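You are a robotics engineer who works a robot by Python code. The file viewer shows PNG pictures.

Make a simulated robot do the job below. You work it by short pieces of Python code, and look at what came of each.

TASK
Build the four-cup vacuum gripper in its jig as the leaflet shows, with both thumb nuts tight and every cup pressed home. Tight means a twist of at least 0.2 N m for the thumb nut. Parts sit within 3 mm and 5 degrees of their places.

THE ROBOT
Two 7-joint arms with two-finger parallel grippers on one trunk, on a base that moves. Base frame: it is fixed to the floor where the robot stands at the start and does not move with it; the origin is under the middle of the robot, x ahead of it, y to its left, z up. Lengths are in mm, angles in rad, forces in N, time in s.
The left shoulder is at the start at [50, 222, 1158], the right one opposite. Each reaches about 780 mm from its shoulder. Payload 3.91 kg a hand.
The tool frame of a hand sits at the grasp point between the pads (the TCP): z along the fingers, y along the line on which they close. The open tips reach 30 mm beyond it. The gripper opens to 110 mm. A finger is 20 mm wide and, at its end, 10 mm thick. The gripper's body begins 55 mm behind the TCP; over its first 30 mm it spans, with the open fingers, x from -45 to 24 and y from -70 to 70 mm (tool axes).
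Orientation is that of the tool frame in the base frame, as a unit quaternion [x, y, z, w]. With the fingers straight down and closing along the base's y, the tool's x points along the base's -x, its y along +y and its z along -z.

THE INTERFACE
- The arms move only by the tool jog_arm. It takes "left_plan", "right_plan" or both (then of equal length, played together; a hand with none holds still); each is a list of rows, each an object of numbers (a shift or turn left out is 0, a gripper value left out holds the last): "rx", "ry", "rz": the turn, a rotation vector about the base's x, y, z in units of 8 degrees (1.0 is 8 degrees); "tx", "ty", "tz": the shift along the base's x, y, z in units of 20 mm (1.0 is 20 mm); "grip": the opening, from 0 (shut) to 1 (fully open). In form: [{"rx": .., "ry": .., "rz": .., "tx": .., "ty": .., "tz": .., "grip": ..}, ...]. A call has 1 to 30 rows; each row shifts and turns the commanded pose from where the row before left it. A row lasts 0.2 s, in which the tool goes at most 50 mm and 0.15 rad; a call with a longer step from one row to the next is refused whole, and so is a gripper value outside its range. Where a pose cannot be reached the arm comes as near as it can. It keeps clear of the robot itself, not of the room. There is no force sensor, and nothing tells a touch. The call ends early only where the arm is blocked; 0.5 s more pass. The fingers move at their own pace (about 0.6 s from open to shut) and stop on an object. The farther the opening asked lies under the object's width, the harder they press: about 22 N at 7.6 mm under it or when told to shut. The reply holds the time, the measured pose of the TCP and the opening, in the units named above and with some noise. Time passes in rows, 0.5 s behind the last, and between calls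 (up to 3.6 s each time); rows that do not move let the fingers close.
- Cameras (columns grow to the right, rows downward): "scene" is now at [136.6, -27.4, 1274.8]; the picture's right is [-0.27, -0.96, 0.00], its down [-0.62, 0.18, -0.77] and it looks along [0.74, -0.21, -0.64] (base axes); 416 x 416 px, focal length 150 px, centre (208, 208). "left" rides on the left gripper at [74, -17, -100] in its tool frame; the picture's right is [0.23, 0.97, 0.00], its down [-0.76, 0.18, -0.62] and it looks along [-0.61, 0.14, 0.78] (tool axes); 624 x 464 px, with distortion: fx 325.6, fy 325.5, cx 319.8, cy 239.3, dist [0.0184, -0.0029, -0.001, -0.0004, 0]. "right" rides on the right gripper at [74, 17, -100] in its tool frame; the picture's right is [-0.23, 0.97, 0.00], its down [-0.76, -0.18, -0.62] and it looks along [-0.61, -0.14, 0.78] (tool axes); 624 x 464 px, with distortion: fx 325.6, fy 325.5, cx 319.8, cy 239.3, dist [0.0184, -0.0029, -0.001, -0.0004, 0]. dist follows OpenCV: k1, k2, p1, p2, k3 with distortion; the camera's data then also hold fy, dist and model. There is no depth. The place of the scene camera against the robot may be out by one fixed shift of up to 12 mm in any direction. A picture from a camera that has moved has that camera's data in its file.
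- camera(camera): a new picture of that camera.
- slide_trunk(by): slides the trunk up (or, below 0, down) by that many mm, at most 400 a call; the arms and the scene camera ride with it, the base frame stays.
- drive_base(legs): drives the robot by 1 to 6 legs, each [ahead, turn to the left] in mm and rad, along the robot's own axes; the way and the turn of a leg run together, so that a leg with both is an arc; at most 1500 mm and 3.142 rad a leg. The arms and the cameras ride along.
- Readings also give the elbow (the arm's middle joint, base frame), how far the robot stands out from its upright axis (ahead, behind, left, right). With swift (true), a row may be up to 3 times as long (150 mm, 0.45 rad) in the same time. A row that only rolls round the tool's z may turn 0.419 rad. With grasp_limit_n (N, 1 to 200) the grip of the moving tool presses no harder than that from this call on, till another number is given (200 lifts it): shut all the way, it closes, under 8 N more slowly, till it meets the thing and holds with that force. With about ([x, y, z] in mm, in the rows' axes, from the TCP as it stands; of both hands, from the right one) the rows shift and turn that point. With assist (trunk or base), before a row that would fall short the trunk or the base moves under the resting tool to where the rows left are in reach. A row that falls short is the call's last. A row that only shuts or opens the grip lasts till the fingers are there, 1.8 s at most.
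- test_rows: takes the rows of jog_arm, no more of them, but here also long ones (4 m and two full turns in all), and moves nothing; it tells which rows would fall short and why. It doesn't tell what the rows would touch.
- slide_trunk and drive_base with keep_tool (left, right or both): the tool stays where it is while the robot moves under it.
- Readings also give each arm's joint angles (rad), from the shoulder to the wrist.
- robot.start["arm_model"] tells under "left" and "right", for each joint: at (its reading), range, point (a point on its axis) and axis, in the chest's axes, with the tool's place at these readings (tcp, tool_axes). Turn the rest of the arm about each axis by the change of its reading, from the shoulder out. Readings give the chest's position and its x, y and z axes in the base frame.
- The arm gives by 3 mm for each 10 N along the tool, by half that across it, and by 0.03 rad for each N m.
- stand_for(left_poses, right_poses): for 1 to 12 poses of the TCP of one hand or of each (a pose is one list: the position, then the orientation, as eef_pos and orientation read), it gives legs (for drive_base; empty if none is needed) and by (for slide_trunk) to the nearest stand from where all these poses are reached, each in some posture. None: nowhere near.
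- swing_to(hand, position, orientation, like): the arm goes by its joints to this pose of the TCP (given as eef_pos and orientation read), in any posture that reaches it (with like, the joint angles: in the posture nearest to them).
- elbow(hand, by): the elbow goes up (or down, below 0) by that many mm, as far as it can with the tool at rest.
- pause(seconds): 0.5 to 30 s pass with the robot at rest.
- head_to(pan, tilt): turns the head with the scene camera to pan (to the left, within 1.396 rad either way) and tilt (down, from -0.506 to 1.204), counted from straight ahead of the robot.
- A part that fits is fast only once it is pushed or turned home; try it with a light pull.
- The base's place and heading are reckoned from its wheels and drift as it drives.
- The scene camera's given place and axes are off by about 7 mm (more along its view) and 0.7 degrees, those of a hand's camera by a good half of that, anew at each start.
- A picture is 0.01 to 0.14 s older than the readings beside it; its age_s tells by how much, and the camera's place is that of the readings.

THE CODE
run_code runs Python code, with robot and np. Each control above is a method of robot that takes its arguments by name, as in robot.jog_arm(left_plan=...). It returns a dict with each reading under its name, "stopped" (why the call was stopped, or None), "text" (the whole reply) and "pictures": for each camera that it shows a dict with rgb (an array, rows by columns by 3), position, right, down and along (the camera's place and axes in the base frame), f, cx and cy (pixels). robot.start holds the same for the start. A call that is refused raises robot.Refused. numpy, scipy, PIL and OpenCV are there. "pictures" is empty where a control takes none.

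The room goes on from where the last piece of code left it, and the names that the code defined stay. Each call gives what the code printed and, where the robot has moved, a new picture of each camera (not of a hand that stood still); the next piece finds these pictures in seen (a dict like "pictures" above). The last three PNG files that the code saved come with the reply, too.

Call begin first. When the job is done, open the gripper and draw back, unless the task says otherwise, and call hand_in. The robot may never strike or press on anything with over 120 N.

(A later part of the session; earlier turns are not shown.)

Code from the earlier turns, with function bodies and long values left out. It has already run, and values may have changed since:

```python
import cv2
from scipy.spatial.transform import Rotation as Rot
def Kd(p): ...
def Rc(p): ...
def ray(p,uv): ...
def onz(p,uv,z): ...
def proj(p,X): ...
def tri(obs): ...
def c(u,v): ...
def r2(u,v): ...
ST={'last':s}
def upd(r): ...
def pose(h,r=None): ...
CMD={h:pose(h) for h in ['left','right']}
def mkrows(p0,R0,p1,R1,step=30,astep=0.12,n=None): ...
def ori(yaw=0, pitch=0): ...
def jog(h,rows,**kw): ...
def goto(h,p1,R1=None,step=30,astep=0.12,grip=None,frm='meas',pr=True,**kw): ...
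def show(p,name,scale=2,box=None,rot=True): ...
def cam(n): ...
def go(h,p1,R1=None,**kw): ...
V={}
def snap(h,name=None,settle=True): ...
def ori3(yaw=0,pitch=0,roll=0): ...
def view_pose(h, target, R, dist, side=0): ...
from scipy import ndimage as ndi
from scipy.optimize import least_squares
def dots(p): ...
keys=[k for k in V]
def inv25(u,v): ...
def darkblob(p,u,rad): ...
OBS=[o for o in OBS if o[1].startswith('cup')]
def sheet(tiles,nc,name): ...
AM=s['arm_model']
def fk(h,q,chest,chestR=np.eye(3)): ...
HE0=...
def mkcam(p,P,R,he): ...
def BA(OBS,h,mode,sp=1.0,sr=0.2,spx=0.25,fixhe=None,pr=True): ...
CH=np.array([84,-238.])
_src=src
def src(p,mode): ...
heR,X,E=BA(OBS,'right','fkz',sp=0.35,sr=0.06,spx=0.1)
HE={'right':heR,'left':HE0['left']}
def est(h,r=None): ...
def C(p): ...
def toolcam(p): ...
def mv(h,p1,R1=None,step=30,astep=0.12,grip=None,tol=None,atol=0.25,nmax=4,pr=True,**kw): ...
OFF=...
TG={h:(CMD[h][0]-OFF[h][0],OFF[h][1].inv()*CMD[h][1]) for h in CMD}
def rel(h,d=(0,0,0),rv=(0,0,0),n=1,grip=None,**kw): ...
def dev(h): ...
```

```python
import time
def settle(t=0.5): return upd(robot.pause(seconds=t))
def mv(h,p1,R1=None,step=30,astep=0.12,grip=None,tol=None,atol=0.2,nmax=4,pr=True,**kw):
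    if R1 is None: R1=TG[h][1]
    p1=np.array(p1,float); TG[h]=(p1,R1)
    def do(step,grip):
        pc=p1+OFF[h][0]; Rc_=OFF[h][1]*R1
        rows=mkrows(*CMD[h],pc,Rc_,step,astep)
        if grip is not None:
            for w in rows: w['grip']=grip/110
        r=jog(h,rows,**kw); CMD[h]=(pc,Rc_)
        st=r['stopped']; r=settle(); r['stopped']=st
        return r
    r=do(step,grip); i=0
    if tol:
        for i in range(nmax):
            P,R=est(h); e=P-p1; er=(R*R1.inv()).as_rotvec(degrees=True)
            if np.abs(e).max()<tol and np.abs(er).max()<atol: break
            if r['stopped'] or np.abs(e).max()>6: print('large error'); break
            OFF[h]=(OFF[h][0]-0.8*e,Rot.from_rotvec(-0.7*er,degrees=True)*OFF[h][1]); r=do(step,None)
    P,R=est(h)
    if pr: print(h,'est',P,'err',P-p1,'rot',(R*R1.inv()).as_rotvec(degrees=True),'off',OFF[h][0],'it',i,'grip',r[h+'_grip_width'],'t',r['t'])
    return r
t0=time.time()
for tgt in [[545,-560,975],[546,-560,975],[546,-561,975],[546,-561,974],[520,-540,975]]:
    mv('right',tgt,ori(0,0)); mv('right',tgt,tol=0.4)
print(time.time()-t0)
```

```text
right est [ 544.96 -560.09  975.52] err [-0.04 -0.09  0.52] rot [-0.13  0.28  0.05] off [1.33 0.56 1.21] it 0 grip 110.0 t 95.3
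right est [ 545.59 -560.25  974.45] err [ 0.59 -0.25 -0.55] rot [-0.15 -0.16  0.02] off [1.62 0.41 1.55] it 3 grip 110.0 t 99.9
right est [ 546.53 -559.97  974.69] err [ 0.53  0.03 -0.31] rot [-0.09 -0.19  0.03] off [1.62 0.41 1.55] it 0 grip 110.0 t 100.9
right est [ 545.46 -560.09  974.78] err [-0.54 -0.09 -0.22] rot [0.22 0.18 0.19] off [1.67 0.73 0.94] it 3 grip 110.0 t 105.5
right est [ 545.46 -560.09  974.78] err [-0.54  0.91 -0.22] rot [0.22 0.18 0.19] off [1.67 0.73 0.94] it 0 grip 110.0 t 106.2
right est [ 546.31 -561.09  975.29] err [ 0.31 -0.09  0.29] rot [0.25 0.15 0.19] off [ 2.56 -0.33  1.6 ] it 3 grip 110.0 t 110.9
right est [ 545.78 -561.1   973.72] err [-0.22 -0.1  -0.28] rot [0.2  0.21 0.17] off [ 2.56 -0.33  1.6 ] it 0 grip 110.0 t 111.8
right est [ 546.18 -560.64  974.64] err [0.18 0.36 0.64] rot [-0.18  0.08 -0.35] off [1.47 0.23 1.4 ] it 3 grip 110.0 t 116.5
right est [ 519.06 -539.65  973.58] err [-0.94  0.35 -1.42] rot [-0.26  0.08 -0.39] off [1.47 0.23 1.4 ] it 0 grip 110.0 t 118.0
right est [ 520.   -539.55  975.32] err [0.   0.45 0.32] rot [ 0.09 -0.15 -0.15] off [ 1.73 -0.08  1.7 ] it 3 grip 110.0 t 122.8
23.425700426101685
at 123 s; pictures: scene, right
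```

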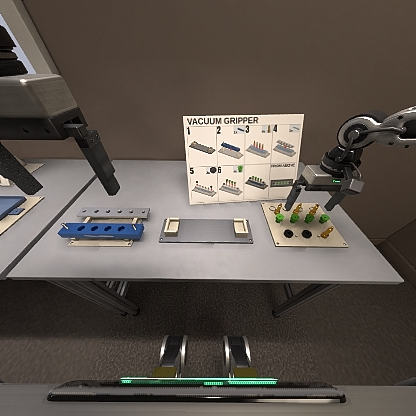

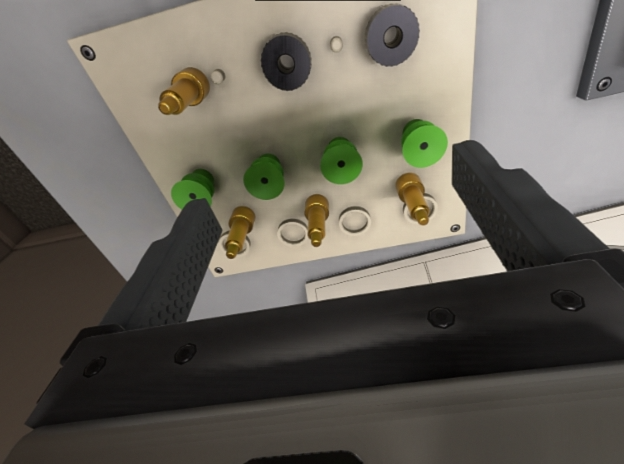

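```python
P00=CMD['right'][0].copy()
for d in [(0,0.4,0)]*6+[(0,-0.4,0)]*6+[(0.4,0,0)]*5+[(-0.4,0,0)]*5:
    r=rel('right',d,n=1); t=r['t']; r=settle(); print(CMD['right'][0]-P00,est('right')[0]-P00,dev('right')[3:],t,r['right_joint angles'])
```

```text
[0.  0.4 0. ] [-1.73  0.53 -1.38] [ 0.07 -0.11 -0.34] 123.1 [-0.92, 2.208, 0.73, 1.808, -1.26, 1.215, -2.48]
[0.  0.8 0. ] [-1.73  0.53 -1.38] [ 0.07 -0.11 -0.34] 123.9 [-0.92, 2.208, 0.73, 1.808, -1.26, 1.215, -2.48]
[0.  1.2 0. ] [-1.73  0.53 -1.38] [ 0.07 -0.11 -0.34] 124.7 [-0.92, 2.208, 0.73, 1.808, -1.26, 1.215, -2.48]
[0.  1.6 0. ] [-2.06  1.57 -1.42] [-0.03 -0.06 -0.28] 125.7 [-0.92, 2.211, 0.73, 1.81, -1.26, 1.215, -2.477]
[0. 2. 0.] [-2.06  1.57 -1.42] [-0.03 -0.06 -0.28] 126.5 [-0.92, 2.211, 0.73, 1.81, -1.26, 1.215, -2.477]
[0.  2.4 0. ] [-2.    2.2  -2.09] [-0.03 -0.04 -0.3 ] 127.5 [-0.922, 2.213, 0.73, 1.81, -1.26, 1.213, -2.475]
[0. 2. 0.] [-2.    2.2  -2.09] [-0.03 -0.04 -0.3 ] 128.3 [-0.922, 2.213, 0.73, 1.81, -1.26, 1.213, -2.475]
[0.  1.6 0. ] [-2.    2.2  -2.09] [-0.03 -0.04 -0.3 ] 129.1 [-0.922, 2.213, 0.73, 1.81, -1.26, 1.213, -2.475]
[0.  1.2 0. ] [-2.06  1.57 -1.42] [-0.03 -0.06 -0.28] 130.0 [-0.92, 2.211, 0.73, 1.81, -1.26, 1.215, -2.477]
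[0.  0.8 0. ] [-2.06  1.57 -1.42] [-0.03 -0.06 -0.28] 130.8 [-0.92, 2.211, 0.73, 1.81, -1.26, 1.215, -2.477]
[0.  0.4 0. ] [-2.08  0.08 -1.92] [ 0.01 -0.02 -0.39] 131.7 [-0.92, 2.208, 0.728, 1.808, -1.26, 1.215, -2.48]
[0. 0. 0.] [-2.19 -0.76 -1.79] [ 0.03 -0.04 -0.29] 132.5 [-0.918, 2.206, 0.726, 1.808, -1.26, 1.215, -2.484]
[0.4 0.  0. ] [-2.08  0.08 -1.92] [ 0.01 -0.02 -0.39] 133.5 [-0.92, 2.208, 0.728, 1.808, -1.26, 1.215, -2.48]
[0.8 0.  0. ] [-1.68  0.28 -2.28] [-0.02  0.09 -0.33] 134.4 [-0.922, 2.211, 0.728, 1.805, -1.258, 1.215, -2.482]
[1.2 0.  0. ] [-1.68  0.28 -2.28] [-0.02  0.09 -0.33] 135.2 [-0.922, 2.211, 0.728, 1.805, -1.258, 1.215, -2.482]
[1.6 0.  0. ] [-1.68  0.28 -2.28] [-0.02  0.09 -0.33] 136.0 [-0.922, 2.211, 0.728, 1.805, -1.258, 1.215, -2.482]
[2. 0. 0.] [ 0.37  0.16 -1.49] [ 0.05 -0.16 -0.35] 136.9 [-0.923, 2.213, 0.73, 1.799, -1.257, 1.213, -2.485]
[1.6 0.  0. ] [ 0.37  0.16 -1.49] [ 0.05 -0.16 -0.35] 137.7 [-0.923, 2.213, 0.73, 1.799, -1.257, 1.213, -2.485]
[1.2 0.  0. ] [ 0.37  0.16 -1.49] [ 0.05 -0.16 -0.35] 138.5 [-0.923, 2.213, 0.73, 1.799, -1.257, 1.213, -2.485]
[0.8 0.  0. ] [-0.86 -0.36 -1.38] [ 0.01 -0.08 -0.3 ] 139.4 [-0.92, 2.21, 0.728, 1.803, -1.258, 1.215, -2.485]
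[0.4 0.  0. ] [-2.19 -0.76 -1.79] [ 0.03 -0.04 -0.29] 140.5 [-0.918, 2.206, 0.726, 1.808, -1.26, 1.215, -2.484]
[0. 0. 0.] [-2.19 -0.76 -1.79] [ 0.03 -0.04 -0.29] 141.3 [-0.918, 2.206, 0.726, 1.808, -1.26, 1.215, -2.484]
at 142 s; pictures: scene
```

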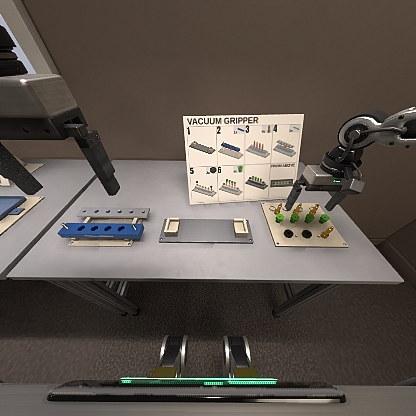

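```python
def dd():
    p=cam('right'); d=np.array(sorted(dots(p),key=lambda u:u[0]))[-3:]; return d.mean(0)
d0=dd()
for d in [(0,0.3,0)]*7+[(0,-0.3,0)]*7+[(0.3,0,0)]*7:
    r=rel('right',d,n=1); t=r['t']; r=settle(); print(CMD['right'][0]-P00,est('right')[0]-P00,'cam mm',(dd()-d0)*0.56,np.array(r['right_eef_pos'])-P00)
```

```text
[0.  0.3 0. ] [-1.93  0.02 -1.6 ] cam mm [-0.93  0.27] [-1.33  0.28  0.  ]
[0.  0.6 0. ] [-1.93  0.02 -1.6 ] cam mm [-0.93  0.21] [-1.23  0.28  0.1 ]
[0.  0.9 0. ] [-1.93  0.02 -1.6 ] cam mm [-0.9   0.19] [-1.23  0.28  0.1 ]
[0.  1.2 0. ] [-2.11  1.35 -1.96] cam mm [-1.81  0.46] [-1.33  1.98  0.  ]
[0.  1.5 0. ] [-1.75  1.35 -1.19] cam mm [-1.79  0.43] [-1.23  1.98  0.1 ]
[0.  1.8 0. ] [-1.75  1.35 -1.19] cam mm [-1.79  0.41] [-1.23  1.88  0.1 ]
[0.  2.1 0. ] [-1.75  1.35 -1.19] cam mm [-1.78  0.43] [-1.23  1.88  0.1 ]
[0.  1.8 0. ] [-1.75  1.35 -1.19] cam mm [-1.79  0.42] [-1.23  1.98  0.1 ]
[0.  1.5 0. ] [-1.75  1.35 -1.19] cam mm [-1.79  0.42] [-1.23  1.88  0.1 ]
[0.  1.2 0. ] [-1.75  1.35 -1.19] cam mm [-1.78  0.43] [-1.23  1.88  0.1 ]
[0.  0.9 0. ] [-1.75  1.35 -1.19] cam mm [-1.79  0.43] [-1.23  1.98  0.1 ]
[0.  0.6 0. ] [-1.63  0.26 -1.6 ] cam mm [-0.85  0.16] [-1.13  0.58  0.2 ]
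[0.  0.3 0. ] [-1.63  0.26 -1.6 ] cam mm [-0.87  0.22] [-1.13  0.58  0.2 ]
[0. 0. 0.] [-2.54 -1.21 -2.34] cam mm [ 0.05 -0.03] [-1.13 -0.92 -0.8 ]
[0.3 0.  0. ] [-2.54 -1.21 -2.34] cam mm [0.04 0.04] [-1.13 -0.92 -0.9 ]
[0.6 0.  0. ] [-2.54 -1.21 -2.34] cam mm [0.02 0.04] [-1.13 -0.92 -0.8 ]
[0.9 0.  0. ] [-1.37  0.06 -2.05] cam mm [-1.05 -0.57] [-0.33 -0.02  0.  ]
[1.2 0.  0. ] [-1.37  0.06 -2.05] cam mm [-1.06 -0.59] [-0.33 -0.02  0.1 ]
[1.5 0.  0. ] [-1.37  0.06 -2.05] cam mm [-1.04 -0.58] [-0.43 -0.12  0.  ]
[1.8 0.  0. ] [-1.37  0.06 -2.05] cam mm [-1.05 -0.58] [-0.33 -0.12  0.  ]
[2.1 0.  0. ] [ 0.18  0.16 -0.77] cam mm [-1.27 -1.83] [-0.93  1.68  1.5 ]
at 159 s; pictures: scene
```

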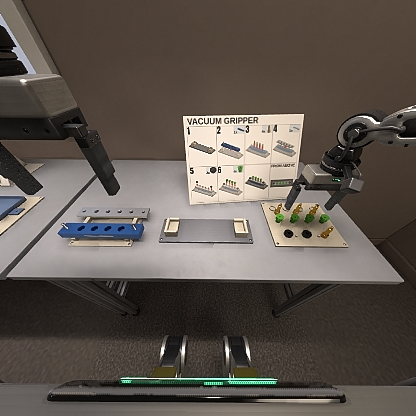

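```python
def path(h,pts,**kw):
    """pts: list of (cmd position, cmd rotation, nrows)"""
    rows=[];c=CMD[h]
    for P,R,n in pts:
        rows+=mkrows(c[0],c[1],P,R,n=n); c=(np.array(P,float),R)
    r=jog(h,rows,**kw); CMD[h]=c; return r
Rr=CMD['right'][1]
for d in [(0,0,0),(0,0.3,0),(0,0.6,0),(0,0.9,0),(0,0.6,0),(0,0.3,0),(0,0,0),(0.3,0,0),(0.6,0,0),(0,0,0)]:
    path('right',[(P00+d+np.array([0,0,3]),Rr,1),(P00+d,Rr,1)]); r=settle(); print(d,dev('right'),'cam mm',(dd()-d0)*0.56)
```

```text
(0, 0, 0) [-2.61  0.31 -1.44 -0.01 -0.11 -0.26] cam mm [-0.63  0.61]
(0, 0.3, 0) [-2.79 -0.22 -1.72 -0.04 -0.06 -0.28] cam mm [-0.7   0.61]
(0, 0.6, 0) [-1.36 -0.63 -1.14 -0.01 -0.11 -0.38] cam mm [-0.92 -0.24]
(0, 0.9, 0) [-1.6  -0.92 -2.19  0.03 -0.04 -0.4 ] cam mm [-0.91 -0.09]
(0, 0.6, 0) [-2.4  -0.51 -1.98 -0.01 -0.05 -0.38] cam mm [-0.81  0.57]
(0, 0.3, 0) [-2.13 -0.66 -2.29 -0.03 -0.02 -0.38] cam mm [-0.76  0.17]
(0, 0, 0) [-2.13 -0.36 -2.29 -0.03 -0.02 -0.38] cam mm [-0.81  0.15]
(0.3, 0, 0) [-2.15  0.31 -1.43 -0.02 -0.07 -0.22] cam mm [-0.81 -0.02]
(0.6, 0, 0) [-2.29  0.02 -1.24  0.02 -0.01 -0.3 ] cam mm [-0.81 -0.53]
(0, 0, 0) [-1.68 -0.6  -1.79 -0.08 -0.03 -0.36] cam mm [-0.75 -0.35]
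at 172 s; pictures: scene
```

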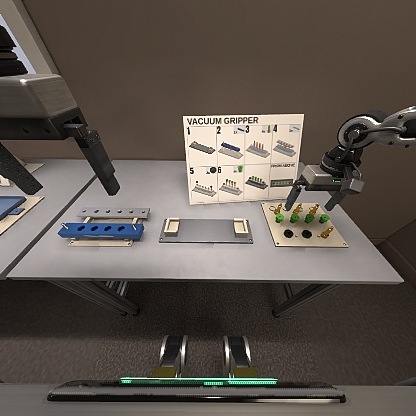

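```python
OFF['right']=(np.array([1.9,0.3,1.2]),Rot.from_rotvec([-0.03,0.0,0.15],degrees=True))
mv('right',[500,-450,1020],ori(0,0))
mv('right',[500,-330,960],ori(0,0)); show(snap('right','j1'),'a.png',2.5,(0,0,624,330))
mv('right',[500,-240,1050],ori(0,0)); show(snap('right','j2'),'b.png',2.5,(0,0,624,330))
mv('right',[490,-330,940],ori(0,25)); show(snap('right','j3'),'c.png',2.5,(0,0,624,330))
```

```text
right est [ 500.33 -449.03 1021.6 ] err [0.33 0.97 1.6 ] rot [-0.03 -0.1  -0.09] off [1.9 0.3 1.2] it 0 grip 110.0 t 173.7
right est [ 499.22 -362.06  977.28] err [ -0.78 -32.06  17.28] rot [ 0.02 -0.16 -0.14] off [1.9 0.3 1.2] it 0 grip 110.0 t 175.4
right est [ 498.7  -360.12  980.16] err [  -1.3  -120.12  -69.84] rot [ 0.02 -0.05 -0.06] off [1.9 0.3 1.2] it 0 grip 110.0 t 176.8
STOPPED stopped in row 5 (right hand): the arm was blocked; the commanded pose is now the measured one
right est [ 494.47 -415.56  908.03] err [  4.47 -85.56 -31.97] rot [ 7.52 -0.21  1.99] off [1.9 0.3 1.2] it 0 grip 110.0 t 179.4
at 180 s; pictures: scene, right, a.png, b.png, c.png
```

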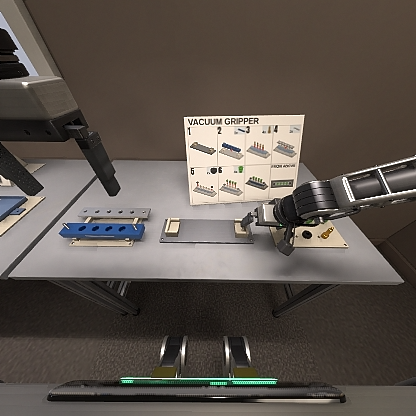

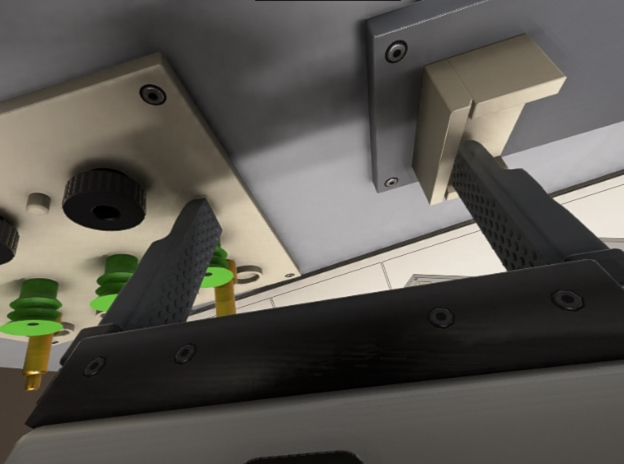

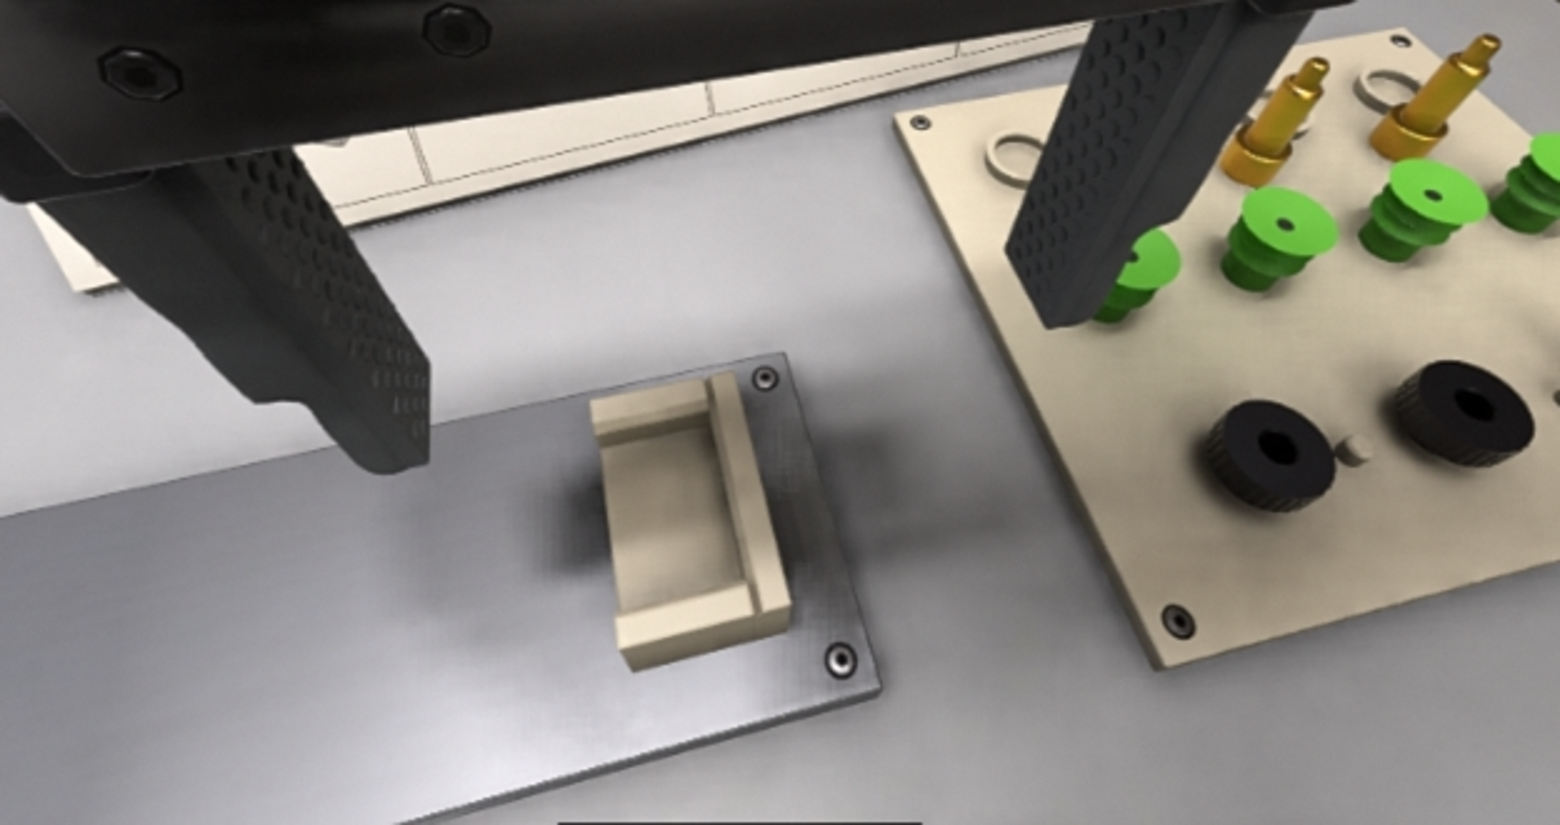

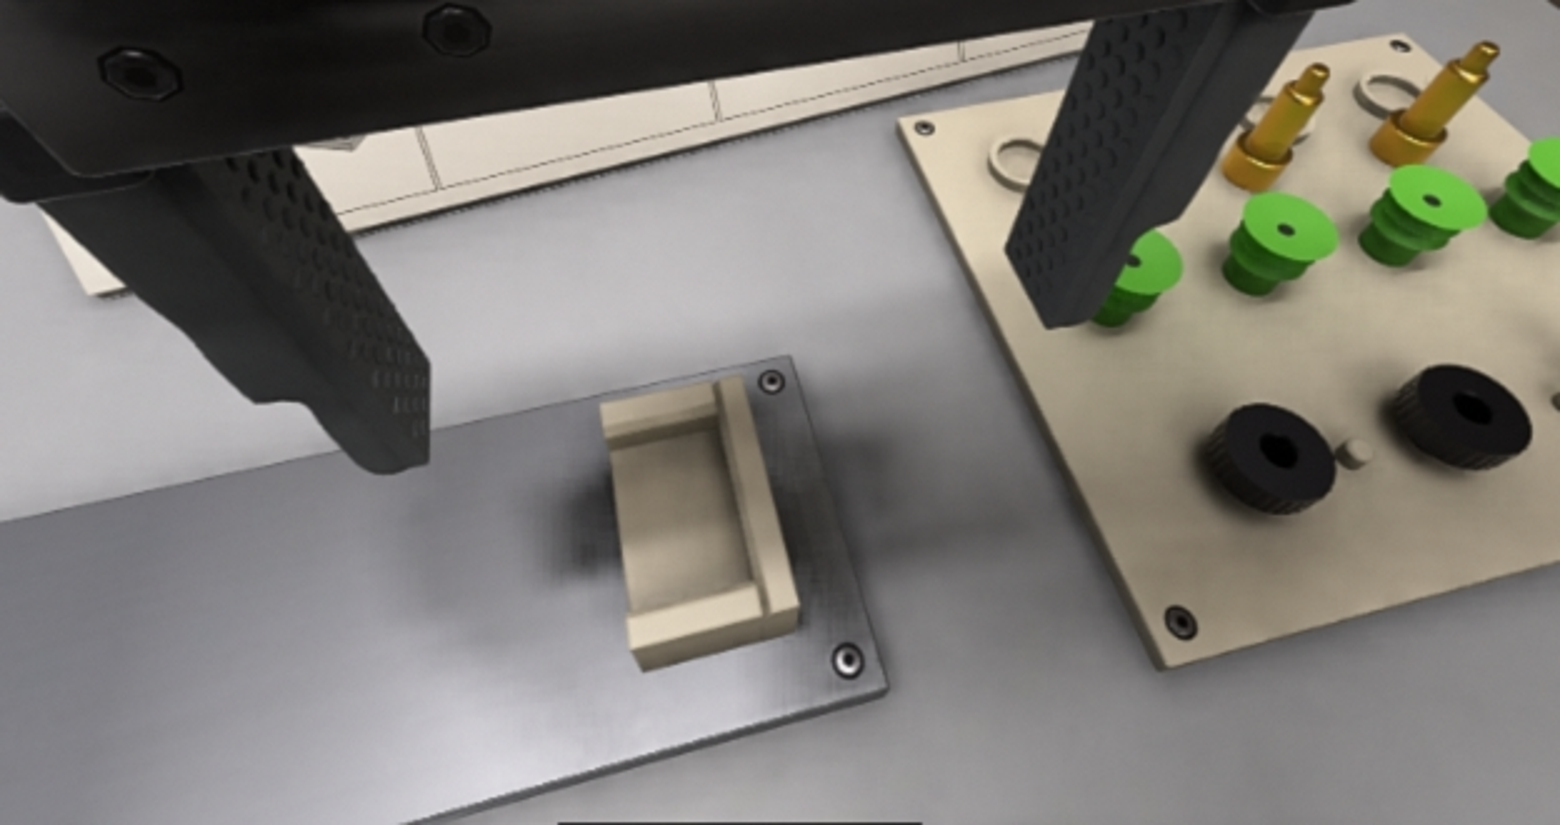

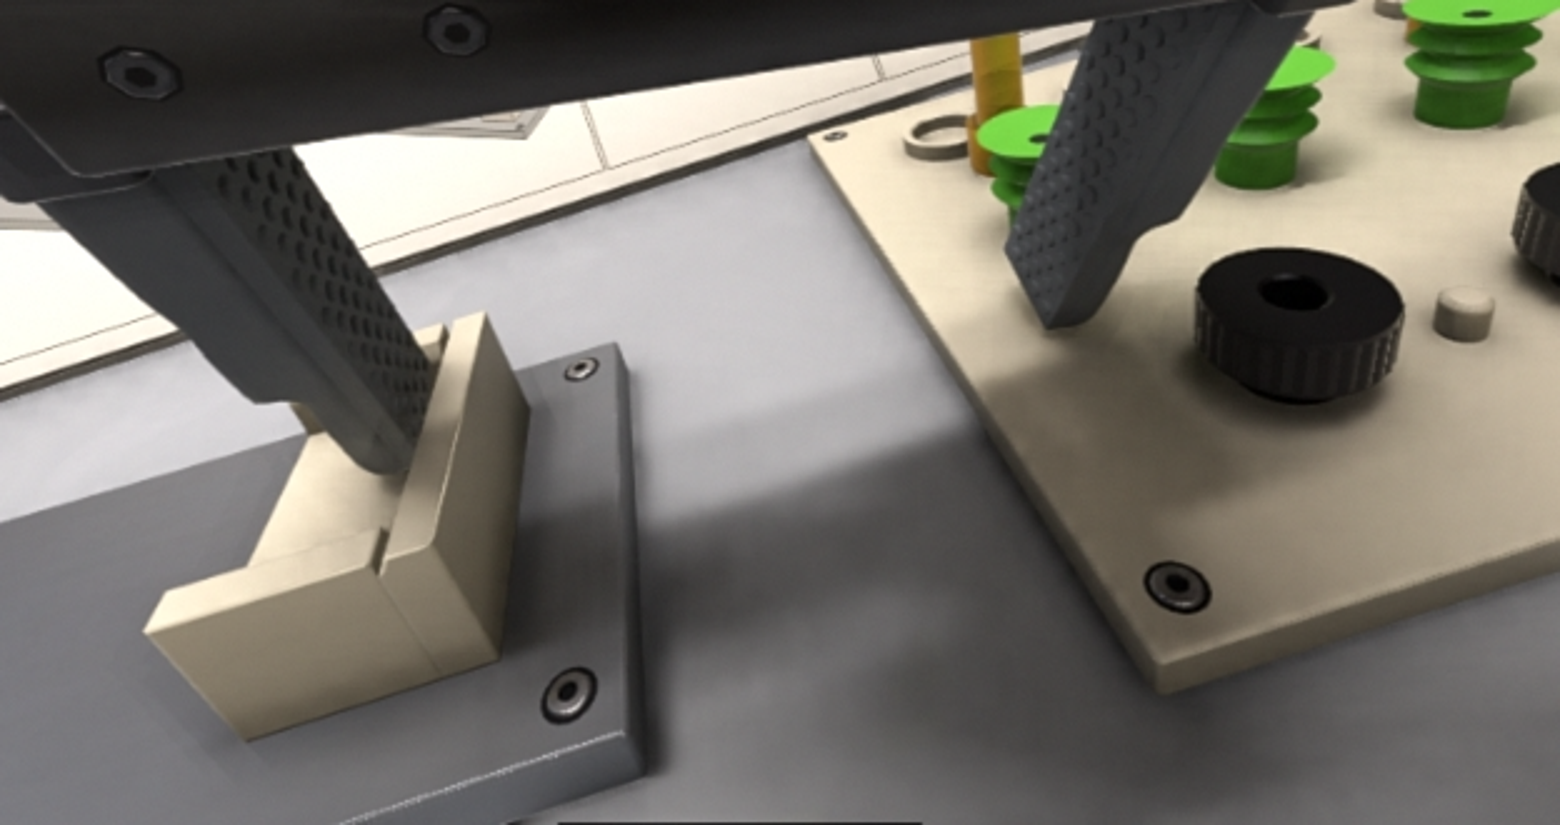

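```python
print(ST['last']['text'])
print(V['j1']['q'],V['j2']['q'])
print(robot.test_rows(right_plan=[dict(ty=0.1,tz=0.2),dict(tz=1),dict(tz=1),dict(tz=1.5)])['text'])
```

```text
t: 179.9
left_eef_pos: [380.3, -38.0, 1149.4]
left_orientation: [-0.004, 1.0, -0.001, -0.002]
left_grip_width: 110.0
left_joint angles: [2.014, 0.974, -1.368, 2.173, -1.016, 1.874, -1.826]
left_elbow: [295.6, 220.7, 1243.8]
right_eef_pos: [493.9, -412.8, 907.9]
right_orientation: [-0.006, 0.974, 0.068, 0.217]
right_grip_width: 110.0
right_joint angles: [-1.136, 2.323, 0.733, 2.236, -2.187, 0.813, -1.492]
right_elbow: [336.8, -667.5, 1237.4]
trunk travel left (down, up): [-400.0, 82.0]
robot x, y, heading: [81.6, -240.3, 0.007]
stands out: [434.0, 293.0, 520.0, 501.0]
chest position: [83.1, -237.7, 1160.0]
chest axes: [[1.0, 0.0053, 0.0002], [-0.0053, 1.0, -0.0005], [-0.0002, 0.0005, 1.0]]
head pan, tilt: [0.002, 0.799]
[-1.155, 2.562, 1.094, 1.88, -1.302, 1.25, -1.965] [-1.15, 2.567, 1.1, 1.878, -1.293, 1.255, -1.965]
every row is in reach
at 180 s; pictures: scene
```

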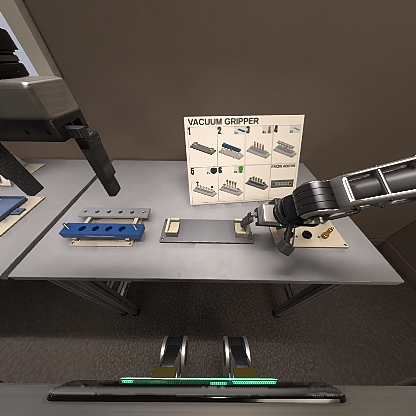

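```python
class Abort(Exception): pass
def jog(h,rows,test=True,**kw):
    r=None
    for i in range(0,len(rows),30):
        ch=rows[i:i+30]
        if test:
            t=robot.test_rows(**{h+'_plan':ch})['text']
            if 'every row is in reach' not in t:
                if i>0: resync(h)
                raise Abort('not moved: '+t)
        r=upd(robot.jog_arm(**{h+'_plan':ch},**kw))
        if r['stopped'] or 'short' in r['text']:
            resync(h); raise Abort('STOPPED '+r['text'])
    return r
def resync(h):
    P,R=est(h); CMD[h]=(P+OFF[h][0],OFF[h][1]*R); TG[h]=(P,R)
resync('right')
rel('right',(0,2,3),n=2); rel('right',(0,2,20),n=3); settle(); print(est('right')[0],dev('right'))
rel('right',(0,0,70),n=4); settle(); print(est('right')[0],dev('right'))
mv('right',[480,-440,1030],ori(0,0))
show(snap('right','k1'),'a.png',2.5,(0,0,624,330))
print(ST['last']['text'])
```

```text
[ 494.24 -413.56  929.23] [-1.63 -2.3  -2.28 -0.93  0.11 -0.31]
[ 493.88 -413.62  999.83] [-1.98 -2.35 -1.69 -0.84 -0.06 -0.25]
right est [ 479.77 -442.26 1027.79] err [-0.23 -2.26 -2.21] rot [-0.86  0.01  0.32] off [1.9 0.3 1.2] it 0 grip 110.0 t 185.9
t: 186.4
left_eef_pos: [380.5, -38.4, 1149.3]
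left_orientation: [-0.004, 1.0, -0.001, -0.002]
left_grip_width: 110.0
left_joint angles: [2.021, 0.97, -1.365, 2.166, -1.009, 1.881, -1.826]
left_elbow: [293.6, 217.6, 1242.7]
right_eef_pos: [480.3, -439.5, 1031.1]
right_orientation: [-0.004, 1.0, -0.007, 0.002]
right_grip_width: 110.0
right_joint angles: [-0.77, 2.409, 0.787, 1.993, -1.108, 1.216, -2.203]
right_elbow: [308.3, -645.5, 1314.2]
trunk travel left (down, up): [-400.0, 82.0]
robot x, y, heading: [81.6, -240.3, 0.007]
stands out: [443.0, 293.0, 519.0, 483.0]
chest position: [83.7, -238.0, 1156.3]
chest axes: [[1.0, 0.0053, 0.0], [-0.0053, 1.0, 0.0], [0.0, 0.0, 1.0]]
head pan, tilt: [0.002, 0.799]
at 186 s; pictures: scene, right, a.png
```

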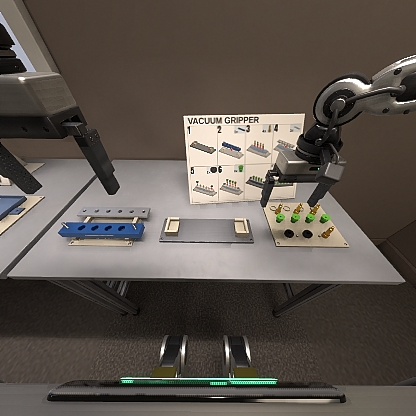

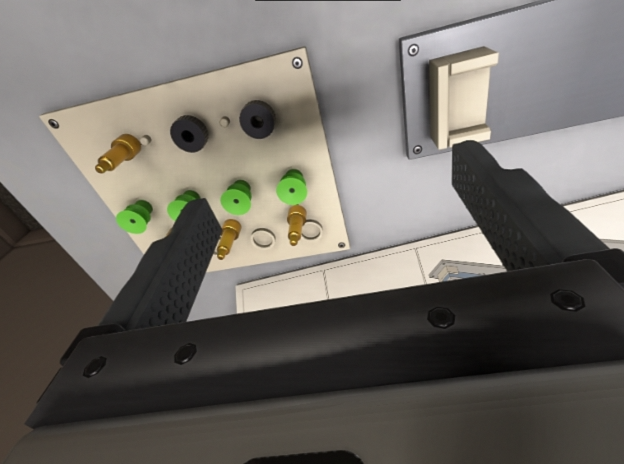

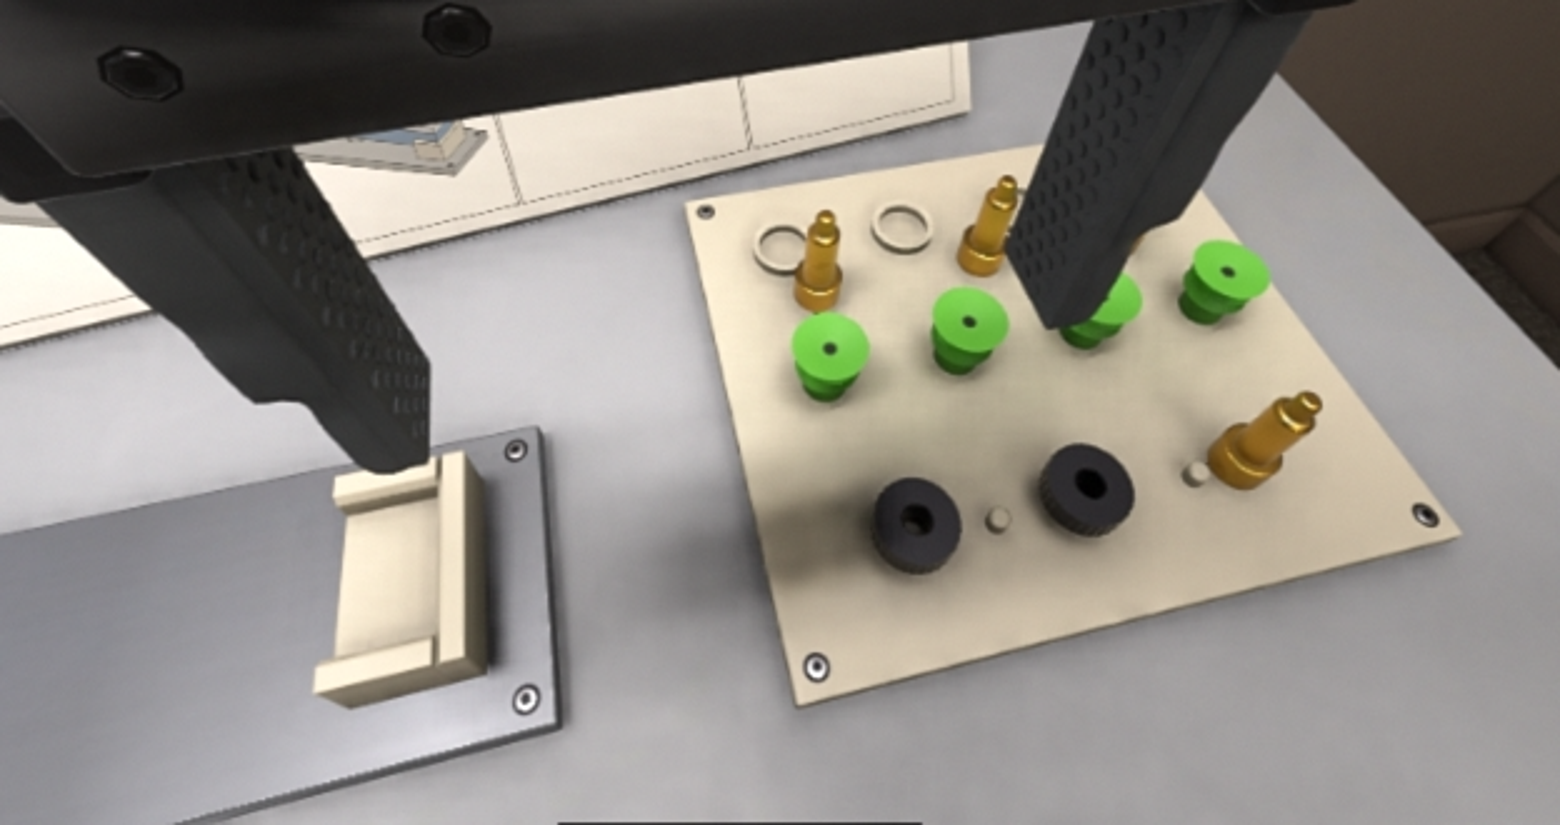

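```python
XT=dict(X)
p=C('k1')
for d in dots(p): 
    w=onz(p,d,891.6); j=np.argmin([np.linalg.norm(w-XT['cup%d'%j]) for j in range(4)]); print(j,w-XT['cup%d'%j])
def ik(h,P,R,q0,chz=1157,w=0.05):
    lo,hi=np.array(AM[h]['range']).T; q0=np.array(q0,float)
    def f(q):
        p,r=fk(h,q,[CH[0],CH[1],chz]); return np.concatenate([(p-P),(r*R.inv()).as_rotvec()*200,w*(q-q0)])
    so=least_squares(f,np.clip(q0,lo+1e-3,hi-1e-3),bounds=(lo,hi)); return so.x,np.linalg.norm(so.fun[:6]),np.minimum(so.x-lo,hi-so.x)
def elbow(h,q,chz=1157):
    m=AM[h]; P=np.array(m['point'][3],float)
    for i in range(2,-1,-1):
        ax=np.array(m['axis'][i]); ax=ax/np.linalg.norm(ax); r=Rot.from_rotvec(ax*(q[i]-m['at'][i])); o=np.array(m['point'][i]); P=o+r.apply(P-o)
    return P+[CH[0],CH[1],chz]
rng=np.random.default_rng(0)
lo,hi=np.array(AM['right']['range']).T
for P in [[500,-240,930],[560,-600,900],[400,-450,1100]]:
    sols=[]
    for i in range(40):
        q,e,m=ik('right',np.array(P,float),ori(0,0),rng.uniform(lo,hi))
        if e<0.5: sols.append((m.min(),q))
    sols.sort(key=lambda a:-a[0]); print(P)
    for m,q in sols[:7]: print('  ',round(m,2),q,elbow('right',q))
```

```text
[500, -240, 930]
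   0.62 [ 1.64  0.25 -1.77  1.64  1.62 -1.38  1.38] [ 426.93 -514.35 1172.61]
   0.62 [ 1.76  0.22 -1.92  1.64 -1.4   1.26 -1.77] [ 424.88 -505.47 1205.16]
   0.61 [ 1.78  0.21 -1.94  1.64 -1.38  1.24 -1.78] [ 424.26 -503.55 1210.42]
   0.51 [ 1.53  0.26 -1.64  1.64 -1.62  1.5  -1.76] [ 426.25 -518.23 1142.71]
   0.5 [ 1.88  0.16 -2.07  1.64  1.88 -1.13  1.33] [ 419.36 -490.71 1238.38]
   0.49 [ 1.5   0.26 -1.61  1.64  1.5  -1.52  1.38] [ 425.77 -518.59 1135.92]
   0.38 [ 1.39  0.26 -1.48  1.64 -1.74  1.63 -1.78] [ 422.29 -517.74 1106.37]
[560, -600, 900]
   0.47 [ 1.78  1.   -2.09  1.51  1.71 -1.23  0.46] [ 306.47 -702.18 1183.09]
   0.32 [ 1.47  1.05 -1.65  1.51 -1.61  1.4  -2.68] [ 297.28 -709.21 1139.3 ]
   0.32 [ 1.71  1.02 -1.99  1.51 -1.48  1.28 -2.68] [ 303.78 -705.01 1171.87]
   0.32 [ 1.79  1.   -2.11  1.51 -1.43  1.23 -2.69] [ 306.91 -701.68 1184.77]
   0.13 [ 1.99  0.9  -2.44  1.51  1.89 -1.07  0.42] [ 317.85 -686.02 1221.71]
   0.12 [ 1.86 -0.29  2.22  1.51  1.22  1.05  2.1 ] [ 415.48 -391.39 1227.8 ]
   0.11 [-0.98  2.46  0.3   1.51  2.25 -0.85  0.26] [ 339.74 -643.25 1271.66]
[400, -450, 1100]
   0.3 [ 2.16  1.04 -1.71  2.21  2.03 -1.69  1.18] [ 274.91 -706.84 1248.07]
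   0.3 [-0.77  2.13  1.19  2.22  2.08 -1.59  1.13] [ 260.75 -702.57 1276.06]
   0.3 [-0.78  2.13  1.19  2.22 -1.06  1.59 -2.01] [ 260.89 -702.62 1275.81]
   0.24 [ 1.99  1.04 -1.51  2.22  1.99 -1.77  1.22] [ 286.34 -707.42 1225.26]
   0.23 [-0.34  2.33  0.67  2.22  2.26 -1.3   0.93] [ 220.57 -667.09 1353.69]
   0.2 [ 1.91  1.04 -1.43  2.22 -1.16  1.8  -1.91] [ 291.19 -706.87 1215.54]
   0.19 [ 1.89  1.04 -1.41  2.22 -1.17  1.81 -1.9 ] [ 292.41 -706.66 1213.07]
at 186 s; pictures: none, as the robot has not moved
```

```python
def dots(p,th=45):
    im=p['rgb'].astype(float); g=im[...,1]-0.5*(im[...,0]+im[...,2])
    m=g>th
    holes=ndi.binary_fill_holes(m)&~m
    lab,n=ndi.label(holes); out=[]
    for i in range(1,n+1):
        a=lab==i
        if not 2<a.sum()<500: continue
        reg=ndi.binary_dilation(a,iterations=3); ring=ndi.binary_dilation(reg,iterations=2)&~reg
        G=im[...,1]; bg=np.median(G[ring]); w=np.clip(bg-G-0.1*(bg-G[a].min()),0,None)*reg
        if w.sum()<=0: continue
        yy,xx=np.indices(G.shape); out.append(np.array([(w*xx).sum()/w.sum(),(w*yy).sum()/w.sum()]))
    return out
def cupcheck(k):
    p=C(k)
    for d in dots(p): 
        w=onz(p,d,891.6); j=np.argmin([np.linalg.norm(w-XT['cup%d'%j]) for j in range(4)]); print(j,w-XT['cup%d'%j])
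cupcheck('k1')
mv('right',[420,-540,1120],ori(0,0))
q,e,m=ik('right',np.array([420,-540,1120.]),ori(0,0),[2.0,1.04,-1.71,2.21,2.03,-1.69,1.18]); print(q,e,m)
def swing(h,P,R,like):
    r=upd(robot.swing_to(hand=h,position=[float(v) for v in P],orientation=[float(v) for v in R.as_quat()],like=[float(v) for v in like])); print(r['text'])
    settle(); CMD[h]=(np.array(P,float),R); d=dev(h); print('dev',d)
    OFF[h]=(-d[:3],Rot.from_rotvec(-d[3:],degrees=True)); TG[h]=est(h)
swing('right',[420,-540,1120],ori(0,0),q)
```

```text
0 [-1.4  -0.8  -0.07]
1 [-1.55 -0.49 -0.01]
3 [-1.53  0.31 -0.08]
right est [ 419.14 -540.86 1118.41] err [-0.86 -0.86 -1.59] rot [-0.74 -0.07  0.23] off [1.9 0.3 1.2] it 0 grip 110.0 t 188.4
[ 2.12  1.25 -1.64  2.07  1.95 -1.88  0.87] 6.745923330532459e-06 [0.85 1.32 0.93 0.45 0.91 0.13 2.13]
t: 193.7
left_eef_pos: [380.6, -38.3, 1149.0]
left_orientation: [-0.004, 1.0, -0.001, -0.002]
left_grip_width: 110.0
left_joint angles: [2.009, 0.972, -1.36, 2.173, -1.016, 1.878, -1.824]
left_elbow: [295.0, 221.5, 1239.3]
right_eef_pos: [420.3, -539.6, 1119.6]
right_orientation: [-0.001, 1.0, 0.001, 0.0]
right_grip_width: 110.0
right_joint angles: [2.021, 1.26, -1.532, 2.073, 1.932, -1.904, 0.883]
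right_elbow: [236.0, -736.6, 1208.1]
trunk travel left (down, up): [-400.0, 82.0]
robot x, y, heading: [81.6, -240.3, 0.007]
stands out: [384.0, 293.0, 520.0, 562.0]
chest position: [82.5, -239.7, 1161.6]
chest axes: [[1.0, 0.0053, -0.0001], [-0.0053, 1.0, -0.0001], [0.0001, 0.0001, 1.0]]
head pan, tilt: [0.002, 0.799]
dev [-0.28 -1.13  1.76  0.09 -0.04 -0.09]
at 194 s; pictures: scene, right
```

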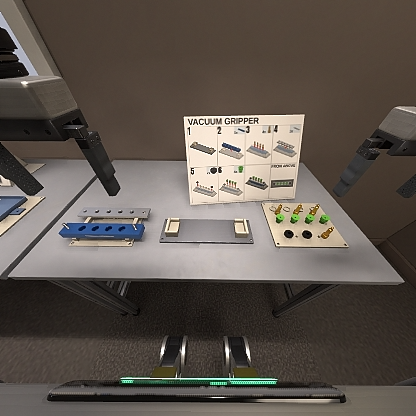

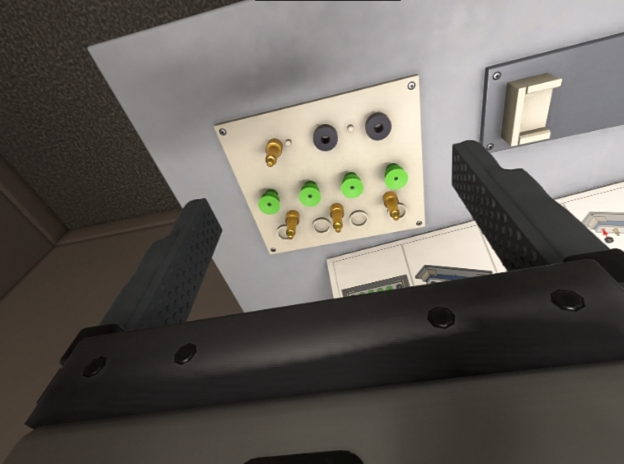

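```python
OFF['right']=(np.array([0.3,1.0,0.]),Rot.identity())
T=[534.5,-558,892]
cands=[(0,0,0,270),(0,0,0,205),(45,0,0,205),(85,0,0,210),(45,20,0,235),(0,30,0,235),(-45,20,0,235),(-45,0,0,205),(-85,0,0,210),(0,-15,0,210),(0,10,20,230),(0,10,-20,230),(0,0,0,205)]
for i,cnd in enumerate(cands):
    R=ori3(*cnd[:3]); p=view_pose('right',T,R,cnd[3])
    try: mv('right',p,R)
    except Abort as e:
        print(cnd,str(e)[:300]); 
        if 'not moved' in str(e): continue
        raise
    snap('right','d%d'%i,settle=False)
ims=[cv2.resize(V[k]['rgb'][:330],(468,248)) for k in V if k[0]=='d']
sheet(ims,4,'a.png')
print(ST['last']['right_joint angles'])
```

```text
right est [ 500.38 -553.14 1038.43] err [0.18 0.2  0.05] rot [ 0.03 -0.07 -0.06] off [0.3 1.  0. ] it 0 grip 110.0 t 195.9
right est [ 525.65 -557.95  977.79] err [-0.62  0.6  -1.27] rot [ 0.1  -0.02 -0.15] off [0.3 1.  0. ] it 0 grip 110.0 t 197.4
right est [ 527.98 -565.14  977.74] err [-1.09 -0.93 -1.32] rot [ 0.11  0.12 -0.33] off [0.3 1.  0. ] it 0 grip 110.0 t 199.7
right est [ 532.57 -569.39  984.16] err [-1.19 -1.18  0.53] rot [ 0.18  0.2  -0.3 ] off [0.3 1.  0. ] it 0 grip 110.0 t 201.7
right est [ 491.   -596.96  993.03] err [-1.05  0.87  0.42] rot [-0.05 -0.12 -0.29] off [0.3 1.  0. ] it 0 grip 110.0 t 203.9
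right est [ 458.78 -556.05  980.69] err [-0.95  0.1  -0.28] rot [-0.01 -0.02 -0.39] off [0.3 1.  0. ] it 0 grip 110.0 t 206.2
right est [ 494.06 -515.73  994.12] err [-0.61 -0.18  1.51] rot [-0.05 -0.31 -0.13] off [0.3 1.  0. ] it 0 grip 110.0 t 208.5
right est [ 528.32 -552.99  980.9 ] err [ 0.03 -0.41  1.83] rot [ 0.01 -0.17 -0.31] off [0.3 1.  0. ] it 0 grip 110.0 t 210.0
right est [ 532.92 -547.31  985.23] err [-0.53  0.51  1.61] rot [-0.09 -0.07 -0.2 ] off [0.3 1.  0. ] it 0 grip 110.0 t 212.0
right est [ 546.84 -558.61  985.15] err [-1.49 -0.46  1.99] rot [-0.02 -0.24 -0.21] off [0.3 1.  0. ] it 0 grip 110.0 t 215.5
right est [ 496.54 -592.62  992.52] err [-1.97  1.59  1.52] rot [-0.12 -0.09 -0.02] off [0.3 1.  0. ] it 0 grip 110.0 t 217.4
right est [ 498.42 -519.12  992.35] err [-0.26 -0.07  2.32] rot [ 0.   -0.07  0.  ] off [0.3 1.  0. ] it 0 grip 110.0 t 219.5
right est [ 526.32 -558.3   983.47] err [0.05 0.25 4.4 ] rot [ 0.03 -0.1  -0.03] off [0.3 1.  0. ] it 0 grip 110.0 t 221.2
[1.484, 1.101, -1.405, 1.758, 1.548, -1.663, 0.653]
at 221 s; pictures: scene, right, a.png
```

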